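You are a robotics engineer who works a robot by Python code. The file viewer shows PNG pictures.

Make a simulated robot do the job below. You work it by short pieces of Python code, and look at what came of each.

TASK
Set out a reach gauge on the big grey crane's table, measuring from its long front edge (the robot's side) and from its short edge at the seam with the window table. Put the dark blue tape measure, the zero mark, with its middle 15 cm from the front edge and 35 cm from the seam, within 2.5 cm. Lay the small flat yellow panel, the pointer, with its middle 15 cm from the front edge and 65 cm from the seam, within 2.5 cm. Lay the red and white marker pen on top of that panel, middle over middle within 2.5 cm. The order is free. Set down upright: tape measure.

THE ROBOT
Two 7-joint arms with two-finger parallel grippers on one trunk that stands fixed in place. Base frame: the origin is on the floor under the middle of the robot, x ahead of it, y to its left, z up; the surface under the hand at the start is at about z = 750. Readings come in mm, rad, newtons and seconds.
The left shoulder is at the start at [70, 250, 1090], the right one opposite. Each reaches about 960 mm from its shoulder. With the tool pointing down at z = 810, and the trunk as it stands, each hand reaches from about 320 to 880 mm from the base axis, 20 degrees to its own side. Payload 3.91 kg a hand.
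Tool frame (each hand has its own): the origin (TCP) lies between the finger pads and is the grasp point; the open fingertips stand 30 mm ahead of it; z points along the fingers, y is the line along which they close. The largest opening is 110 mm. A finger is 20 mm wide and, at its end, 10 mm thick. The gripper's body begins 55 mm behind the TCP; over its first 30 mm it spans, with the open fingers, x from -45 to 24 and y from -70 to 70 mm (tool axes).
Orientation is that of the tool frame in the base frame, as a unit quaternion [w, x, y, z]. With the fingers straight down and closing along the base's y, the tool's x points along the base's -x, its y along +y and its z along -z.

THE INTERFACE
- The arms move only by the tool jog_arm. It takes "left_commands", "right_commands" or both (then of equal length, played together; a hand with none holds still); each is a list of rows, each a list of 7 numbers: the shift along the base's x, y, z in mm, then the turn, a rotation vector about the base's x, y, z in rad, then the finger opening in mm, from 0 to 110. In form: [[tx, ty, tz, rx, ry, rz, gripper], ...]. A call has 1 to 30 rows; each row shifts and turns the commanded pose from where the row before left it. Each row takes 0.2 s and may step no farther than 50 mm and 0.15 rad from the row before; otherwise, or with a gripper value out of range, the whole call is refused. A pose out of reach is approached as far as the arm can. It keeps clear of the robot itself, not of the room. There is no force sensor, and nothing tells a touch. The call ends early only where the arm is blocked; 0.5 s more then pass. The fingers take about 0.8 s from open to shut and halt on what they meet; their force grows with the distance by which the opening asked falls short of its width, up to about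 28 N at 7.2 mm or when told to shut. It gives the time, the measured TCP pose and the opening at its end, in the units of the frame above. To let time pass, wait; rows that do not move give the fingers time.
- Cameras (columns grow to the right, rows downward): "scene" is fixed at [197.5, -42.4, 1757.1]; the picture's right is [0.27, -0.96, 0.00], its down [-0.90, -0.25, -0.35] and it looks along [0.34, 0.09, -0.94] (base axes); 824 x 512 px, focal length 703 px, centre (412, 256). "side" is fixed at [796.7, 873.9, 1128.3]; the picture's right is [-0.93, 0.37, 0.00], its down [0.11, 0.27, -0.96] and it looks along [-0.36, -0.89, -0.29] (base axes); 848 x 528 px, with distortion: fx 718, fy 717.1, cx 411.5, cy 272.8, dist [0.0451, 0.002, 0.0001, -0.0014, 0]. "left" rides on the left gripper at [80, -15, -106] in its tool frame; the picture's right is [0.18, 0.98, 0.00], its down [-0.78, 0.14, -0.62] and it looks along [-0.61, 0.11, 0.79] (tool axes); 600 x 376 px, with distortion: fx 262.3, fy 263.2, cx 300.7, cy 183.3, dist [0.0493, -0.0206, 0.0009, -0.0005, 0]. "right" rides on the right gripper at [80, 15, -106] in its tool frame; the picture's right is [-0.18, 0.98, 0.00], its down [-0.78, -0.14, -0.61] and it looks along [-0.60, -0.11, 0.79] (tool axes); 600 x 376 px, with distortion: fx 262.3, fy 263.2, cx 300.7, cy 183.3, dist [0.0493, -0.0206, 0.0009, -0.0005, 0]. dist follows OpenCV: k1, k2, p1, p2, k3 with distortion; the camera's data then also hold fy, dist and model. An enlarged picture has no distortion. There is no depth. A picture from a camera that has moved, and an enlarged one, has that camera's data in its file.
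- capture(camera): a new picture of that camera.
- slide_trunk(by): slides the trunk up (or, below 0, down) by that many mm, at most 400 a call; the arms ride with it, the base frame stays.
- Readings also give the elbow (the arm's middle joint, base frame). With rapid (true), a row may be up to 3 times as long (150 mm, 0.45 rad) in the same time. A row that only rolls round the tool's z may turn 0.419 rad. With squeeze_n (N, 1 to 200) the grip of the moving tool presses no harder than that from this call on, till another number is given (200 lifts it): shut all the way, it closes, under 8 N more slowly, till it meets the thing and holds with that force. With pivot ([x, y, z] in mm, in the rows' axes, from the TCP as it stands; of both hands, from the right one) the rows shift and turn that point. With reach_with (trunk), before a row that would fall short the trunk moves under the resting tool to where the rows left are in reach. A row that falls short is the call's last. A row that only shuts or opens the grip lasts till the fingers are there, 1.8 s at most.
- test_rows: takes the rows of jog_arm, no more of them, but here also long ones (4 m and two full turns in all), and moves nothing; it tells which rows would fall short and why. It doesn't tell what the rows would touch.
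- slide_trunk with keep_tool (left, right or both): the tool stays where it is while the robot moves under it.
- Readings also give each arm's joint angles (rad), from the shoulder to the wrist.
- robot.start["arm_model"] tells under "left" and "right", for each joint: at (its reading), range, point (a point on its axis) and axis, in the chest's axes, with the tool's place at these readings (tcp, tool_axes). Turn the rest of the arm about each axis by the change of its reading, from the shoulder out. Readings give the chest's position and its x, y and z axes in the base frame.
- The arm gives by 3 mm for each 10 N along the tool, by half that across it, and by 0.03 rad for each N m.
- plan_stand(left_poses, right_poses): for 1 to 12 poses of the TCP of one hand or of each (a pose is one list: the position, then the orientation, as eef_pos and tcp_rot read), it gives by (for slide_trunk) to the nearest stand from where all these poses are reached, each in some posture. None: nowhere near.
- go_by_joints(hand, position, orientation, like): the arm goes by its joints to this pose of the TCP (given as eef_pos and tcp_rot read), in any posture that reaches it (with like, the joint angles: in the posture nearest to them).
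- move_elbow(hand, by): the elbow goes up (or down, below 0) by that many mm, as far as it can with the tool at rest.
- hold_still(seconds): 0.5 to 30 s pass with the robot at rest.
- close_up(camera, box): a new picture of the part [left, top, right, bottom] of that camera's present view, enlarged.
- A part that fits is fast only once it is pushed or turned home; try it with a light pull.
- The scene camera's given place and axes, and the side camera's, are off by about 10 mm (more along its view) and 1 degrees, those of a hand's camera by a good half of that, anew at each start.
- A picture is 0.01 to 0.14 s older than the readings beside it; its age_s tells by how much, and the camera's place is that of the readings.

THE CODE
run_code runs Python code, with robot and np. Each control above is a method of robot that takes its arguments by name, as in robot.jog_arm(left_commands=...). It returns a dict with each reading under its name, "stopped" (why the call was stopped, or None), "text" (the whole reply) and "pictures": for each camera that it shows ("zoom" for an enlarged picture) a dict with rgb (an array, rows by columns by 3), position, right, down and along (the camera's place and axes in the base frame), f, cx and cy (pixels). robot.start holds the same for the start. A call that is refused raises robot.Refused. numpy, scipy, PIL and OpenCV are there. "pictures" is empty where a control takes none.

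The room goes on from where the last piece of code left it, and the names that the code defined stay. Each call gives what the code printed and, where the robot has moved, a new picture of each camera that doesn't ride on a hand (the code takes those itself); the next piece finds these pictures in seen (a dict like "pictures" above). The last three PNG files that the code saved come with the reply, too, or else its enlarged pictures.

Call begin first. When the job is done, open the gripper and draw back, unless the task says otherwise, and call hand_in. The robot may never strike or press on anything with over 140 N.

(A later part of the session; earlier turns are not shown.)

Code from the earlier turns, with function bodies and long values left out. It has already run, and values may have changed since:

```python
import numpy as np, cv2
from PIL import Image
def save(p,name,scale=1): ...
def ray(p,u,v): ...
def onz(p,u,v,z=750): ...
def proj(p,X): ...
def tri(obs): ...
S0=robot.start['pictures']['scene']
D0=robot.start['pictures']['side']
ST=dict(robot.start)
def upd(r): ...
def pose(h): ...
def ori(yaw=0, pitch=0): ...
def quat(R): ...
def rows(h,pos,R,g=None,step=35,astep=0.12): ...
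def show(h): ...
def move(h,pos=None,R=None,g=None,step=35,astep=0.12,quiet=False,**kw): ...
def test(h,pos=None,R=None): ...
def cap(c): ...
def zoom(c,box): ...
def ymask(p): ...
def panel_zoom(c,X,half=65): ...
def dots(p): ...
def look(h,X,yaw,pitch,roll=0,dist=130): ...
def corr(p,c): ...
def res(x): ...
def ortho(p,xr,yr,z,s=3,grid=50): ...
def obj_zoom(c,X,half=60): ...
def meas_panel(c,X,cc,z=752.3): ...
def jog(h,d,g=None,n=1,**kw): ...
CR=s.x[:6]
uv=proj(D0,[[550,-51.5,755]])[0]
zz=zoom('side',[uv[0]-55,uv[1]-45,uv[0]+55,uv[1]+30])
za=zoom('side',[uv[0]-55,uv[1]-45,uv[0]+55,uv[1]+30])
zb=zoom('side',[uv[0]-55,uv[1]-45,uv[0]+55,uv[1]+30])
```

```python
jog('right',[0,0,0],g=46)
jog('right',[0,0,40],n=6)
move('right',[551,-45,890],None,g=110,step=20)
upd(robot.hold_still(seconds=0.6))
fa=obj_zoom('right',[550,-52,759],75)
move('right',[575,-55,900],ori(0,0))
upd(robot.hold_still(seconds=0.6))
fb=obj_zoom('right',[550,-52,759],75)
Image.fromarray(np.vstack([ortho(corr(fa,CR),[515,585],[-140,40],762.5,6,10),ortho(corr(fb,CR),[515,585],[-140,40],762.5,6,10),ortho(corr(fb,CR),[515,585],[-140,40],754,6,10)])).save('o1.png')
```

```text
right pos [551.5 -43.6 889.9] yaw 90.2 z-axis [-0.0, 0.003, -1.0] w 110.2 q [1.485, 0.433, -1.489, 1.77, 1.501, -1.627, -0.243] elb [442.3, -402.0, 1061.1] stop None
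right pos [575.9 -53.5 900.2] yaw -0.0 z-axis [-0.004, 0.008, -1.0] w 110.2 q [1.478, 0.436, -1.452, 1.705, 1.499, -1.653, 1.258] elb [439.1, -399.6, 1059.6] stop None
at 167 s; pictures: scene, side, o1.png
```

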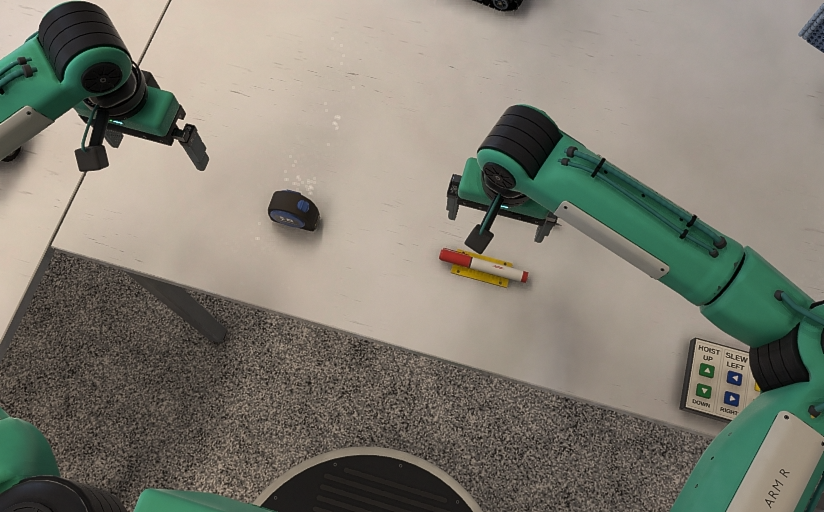

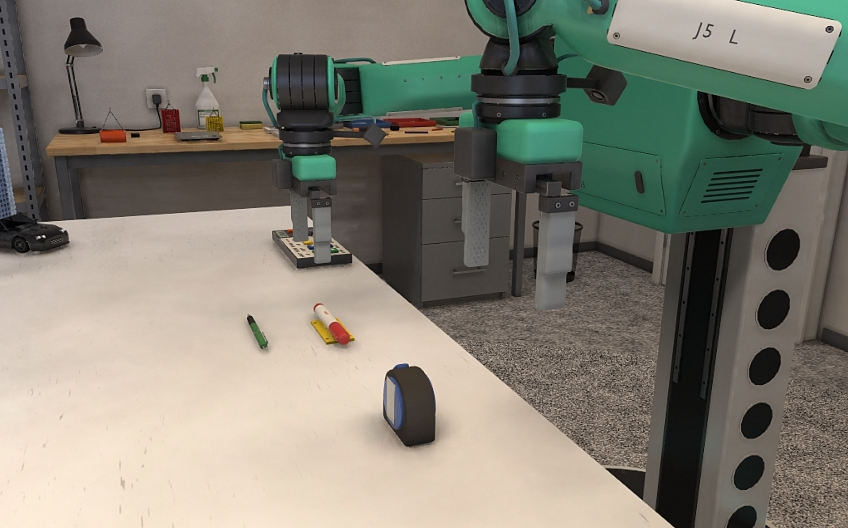

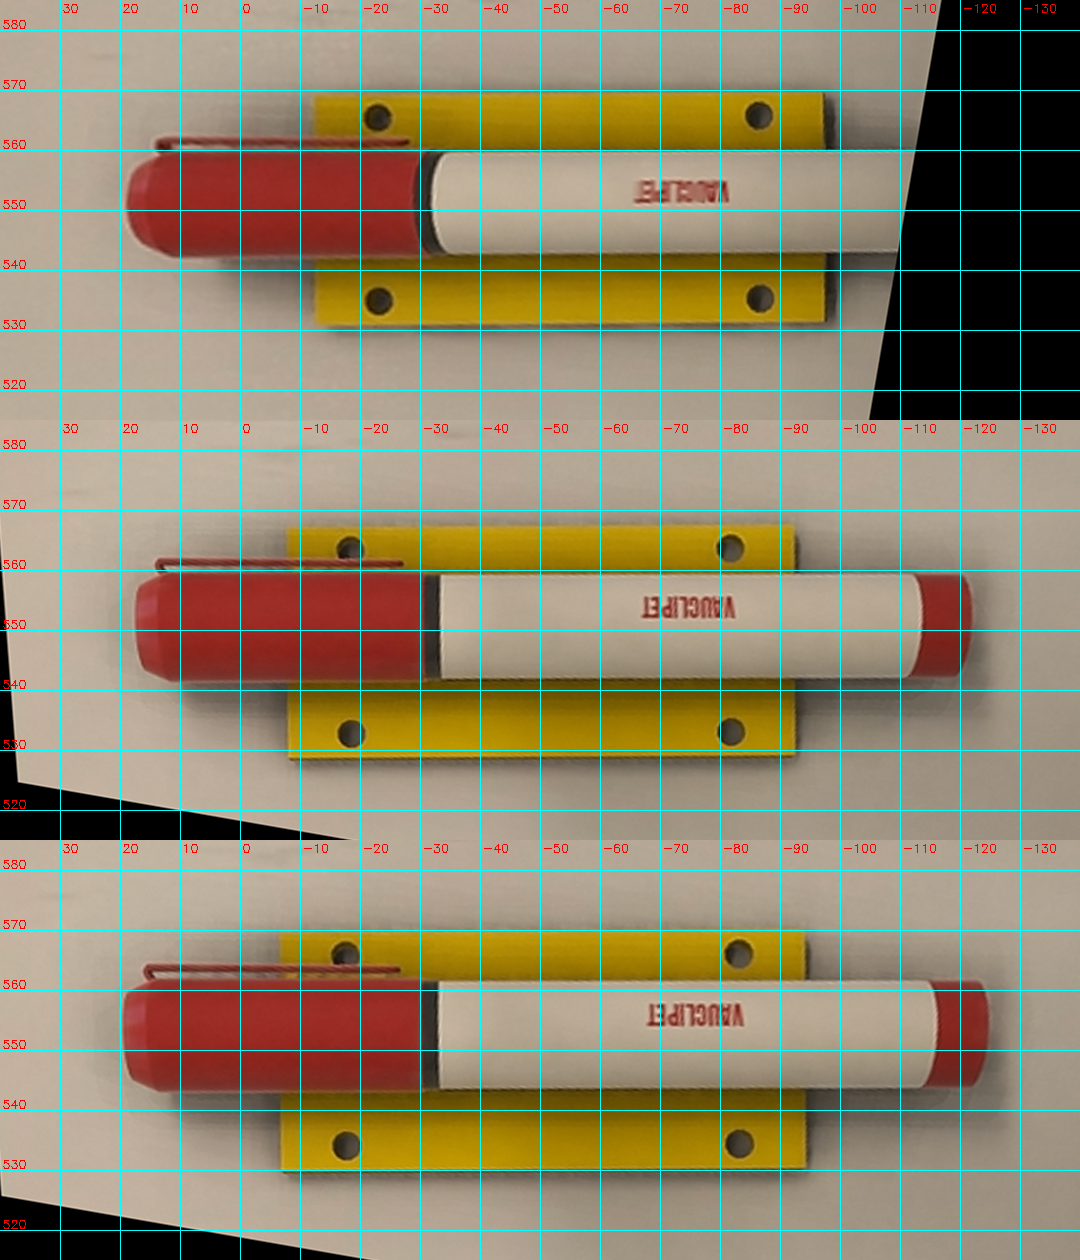

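```python
move('right',[580,-100,960],ori(0,0))
move('right',[580,-300,980],ori(0,0))
b1=zoom('scene',[240,160,580,320])
upd(robot.hold_still(seconds=10))
b2=zoom('scene',[240,160,580,320]);save(b2,'z.png')
d=np.abs(cv2.GaussianBlur(np.asarray(b1['rgb']).astype(float),(0,0),1.5)-cv2.GaussianBlur(np.asarray(b2['rgb']).astype(float),(0,0),1.5)).max(2)
print('max change',d.max(),(d>25).sum())
S=cap('scene');D=cap('side')
Image.fromarray(np.vstack([cv2.addWeighted(np.asarray(S0['rgb']),.5,np.asarray(S['rgb']),.5,0),cv2.addWeighted(np.asarray(D0['rgb']),.5,np.asarray(D['rgb']),.5,0)[:,:824]])).save('d.png')
zz=zoom('side',[230,290,480,460]);save(zz,'z2.png')
show('left');show('right')
```

```text
right pos [ 577.5 -100.5  960.1] yaw -0.2 z-axis [0.002, 0.002, -1.0] w 110.2 q [1.548, 0.531, -1.386, 1.737, 1.578, -1.74, 1.208] elb [425.1, -431.1, 1090.3] stop None
right pos [ 580.5 -300.4  978.7] yaw 0.3 z-axis [-0.0, 0.006, -1.0] w 110.2 q [1.55, 0.935, -1.346, 1.784, 1.604, -1.77, 0.846] elb [322.1, -559.2, 1095.1] stop None
max change 22.687289565201638 0
left pos [518.7 389.8 980.2] yaw -0.0 z-axis [-0.004, 0.0, -1.0] w 109.9 q [1.478, 1.197, -1.253, 1.927, 1.621, -1.799, 0.731] elb [236.2, 613.5, 1085.8] stop None
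right pos [ 580.2 -300.8  979. ] yaw 0.3 z-axis [-0.0, 0.006, -1.0] w 110.2 q [1.55, 0.935, -1.346, 1.784, 1.604, -1.77, 0.846] elb [321.6, -560.9, 1095.6] stop None
at 180 s; pictures: scene, side, z.png, d.png, z2.png
```

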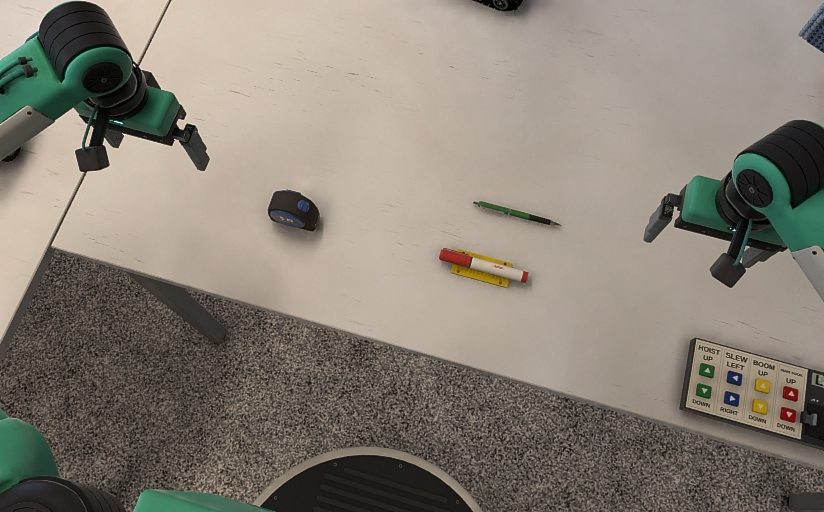

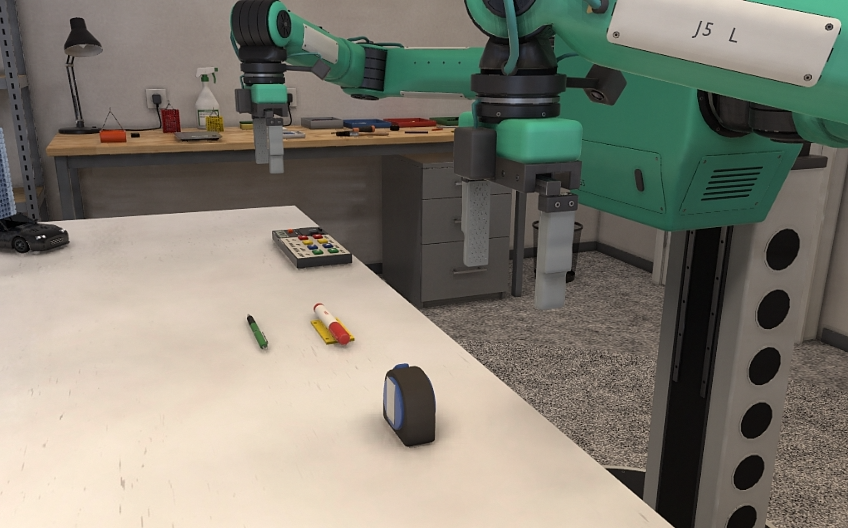

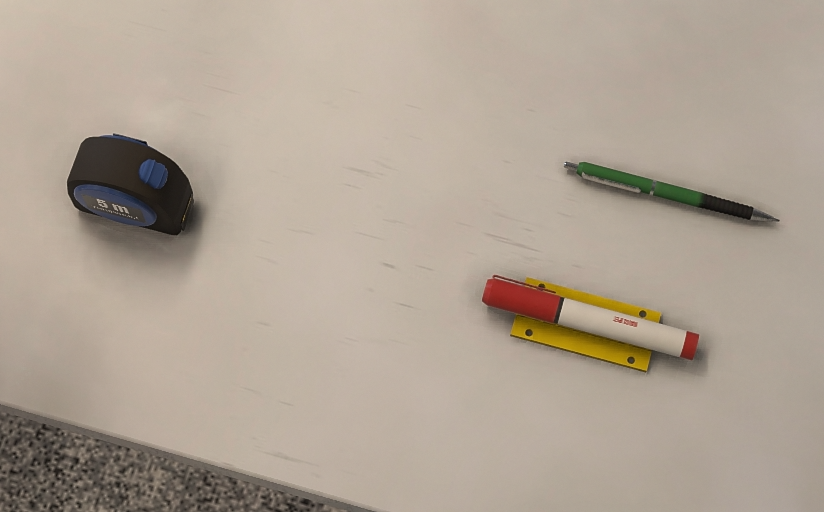

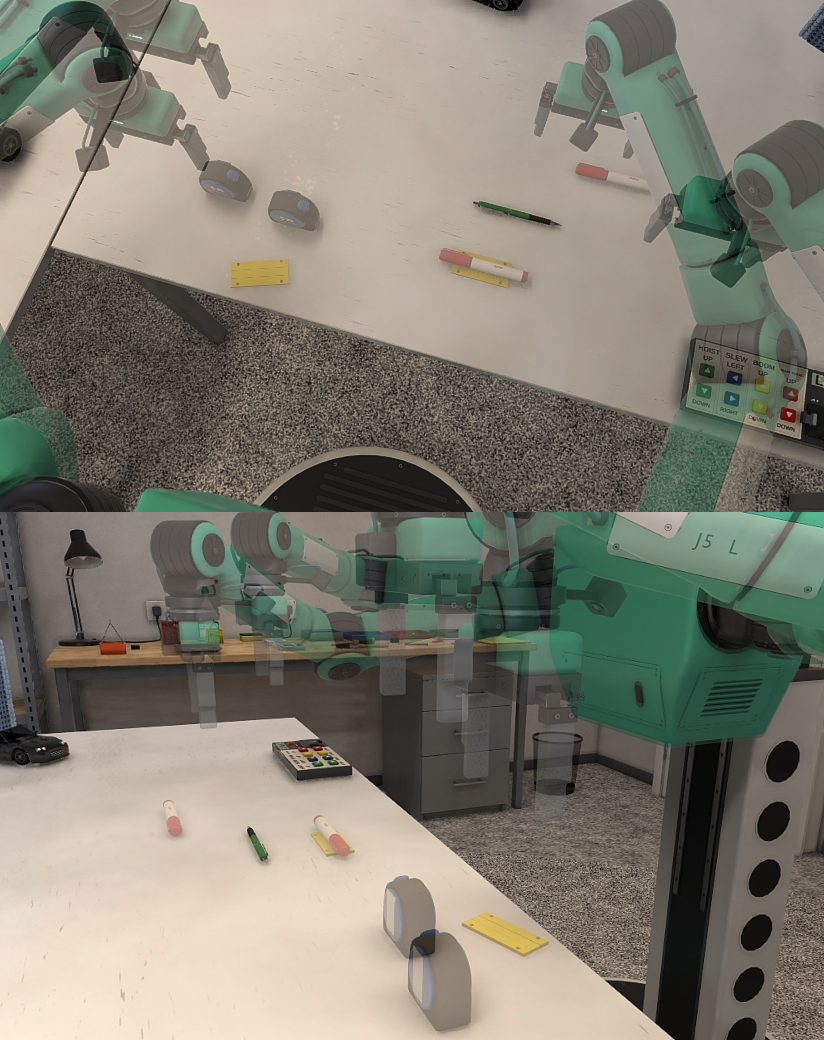

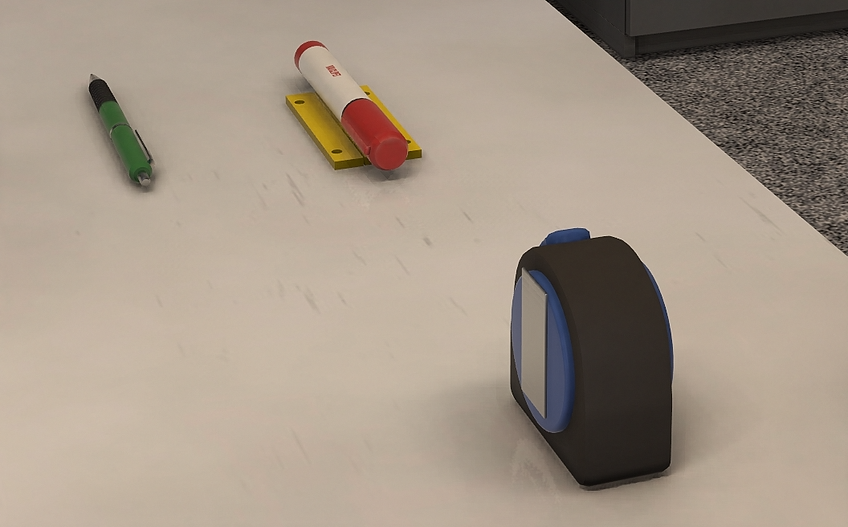

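Request:
hand_in()

```text
Handed in.
```

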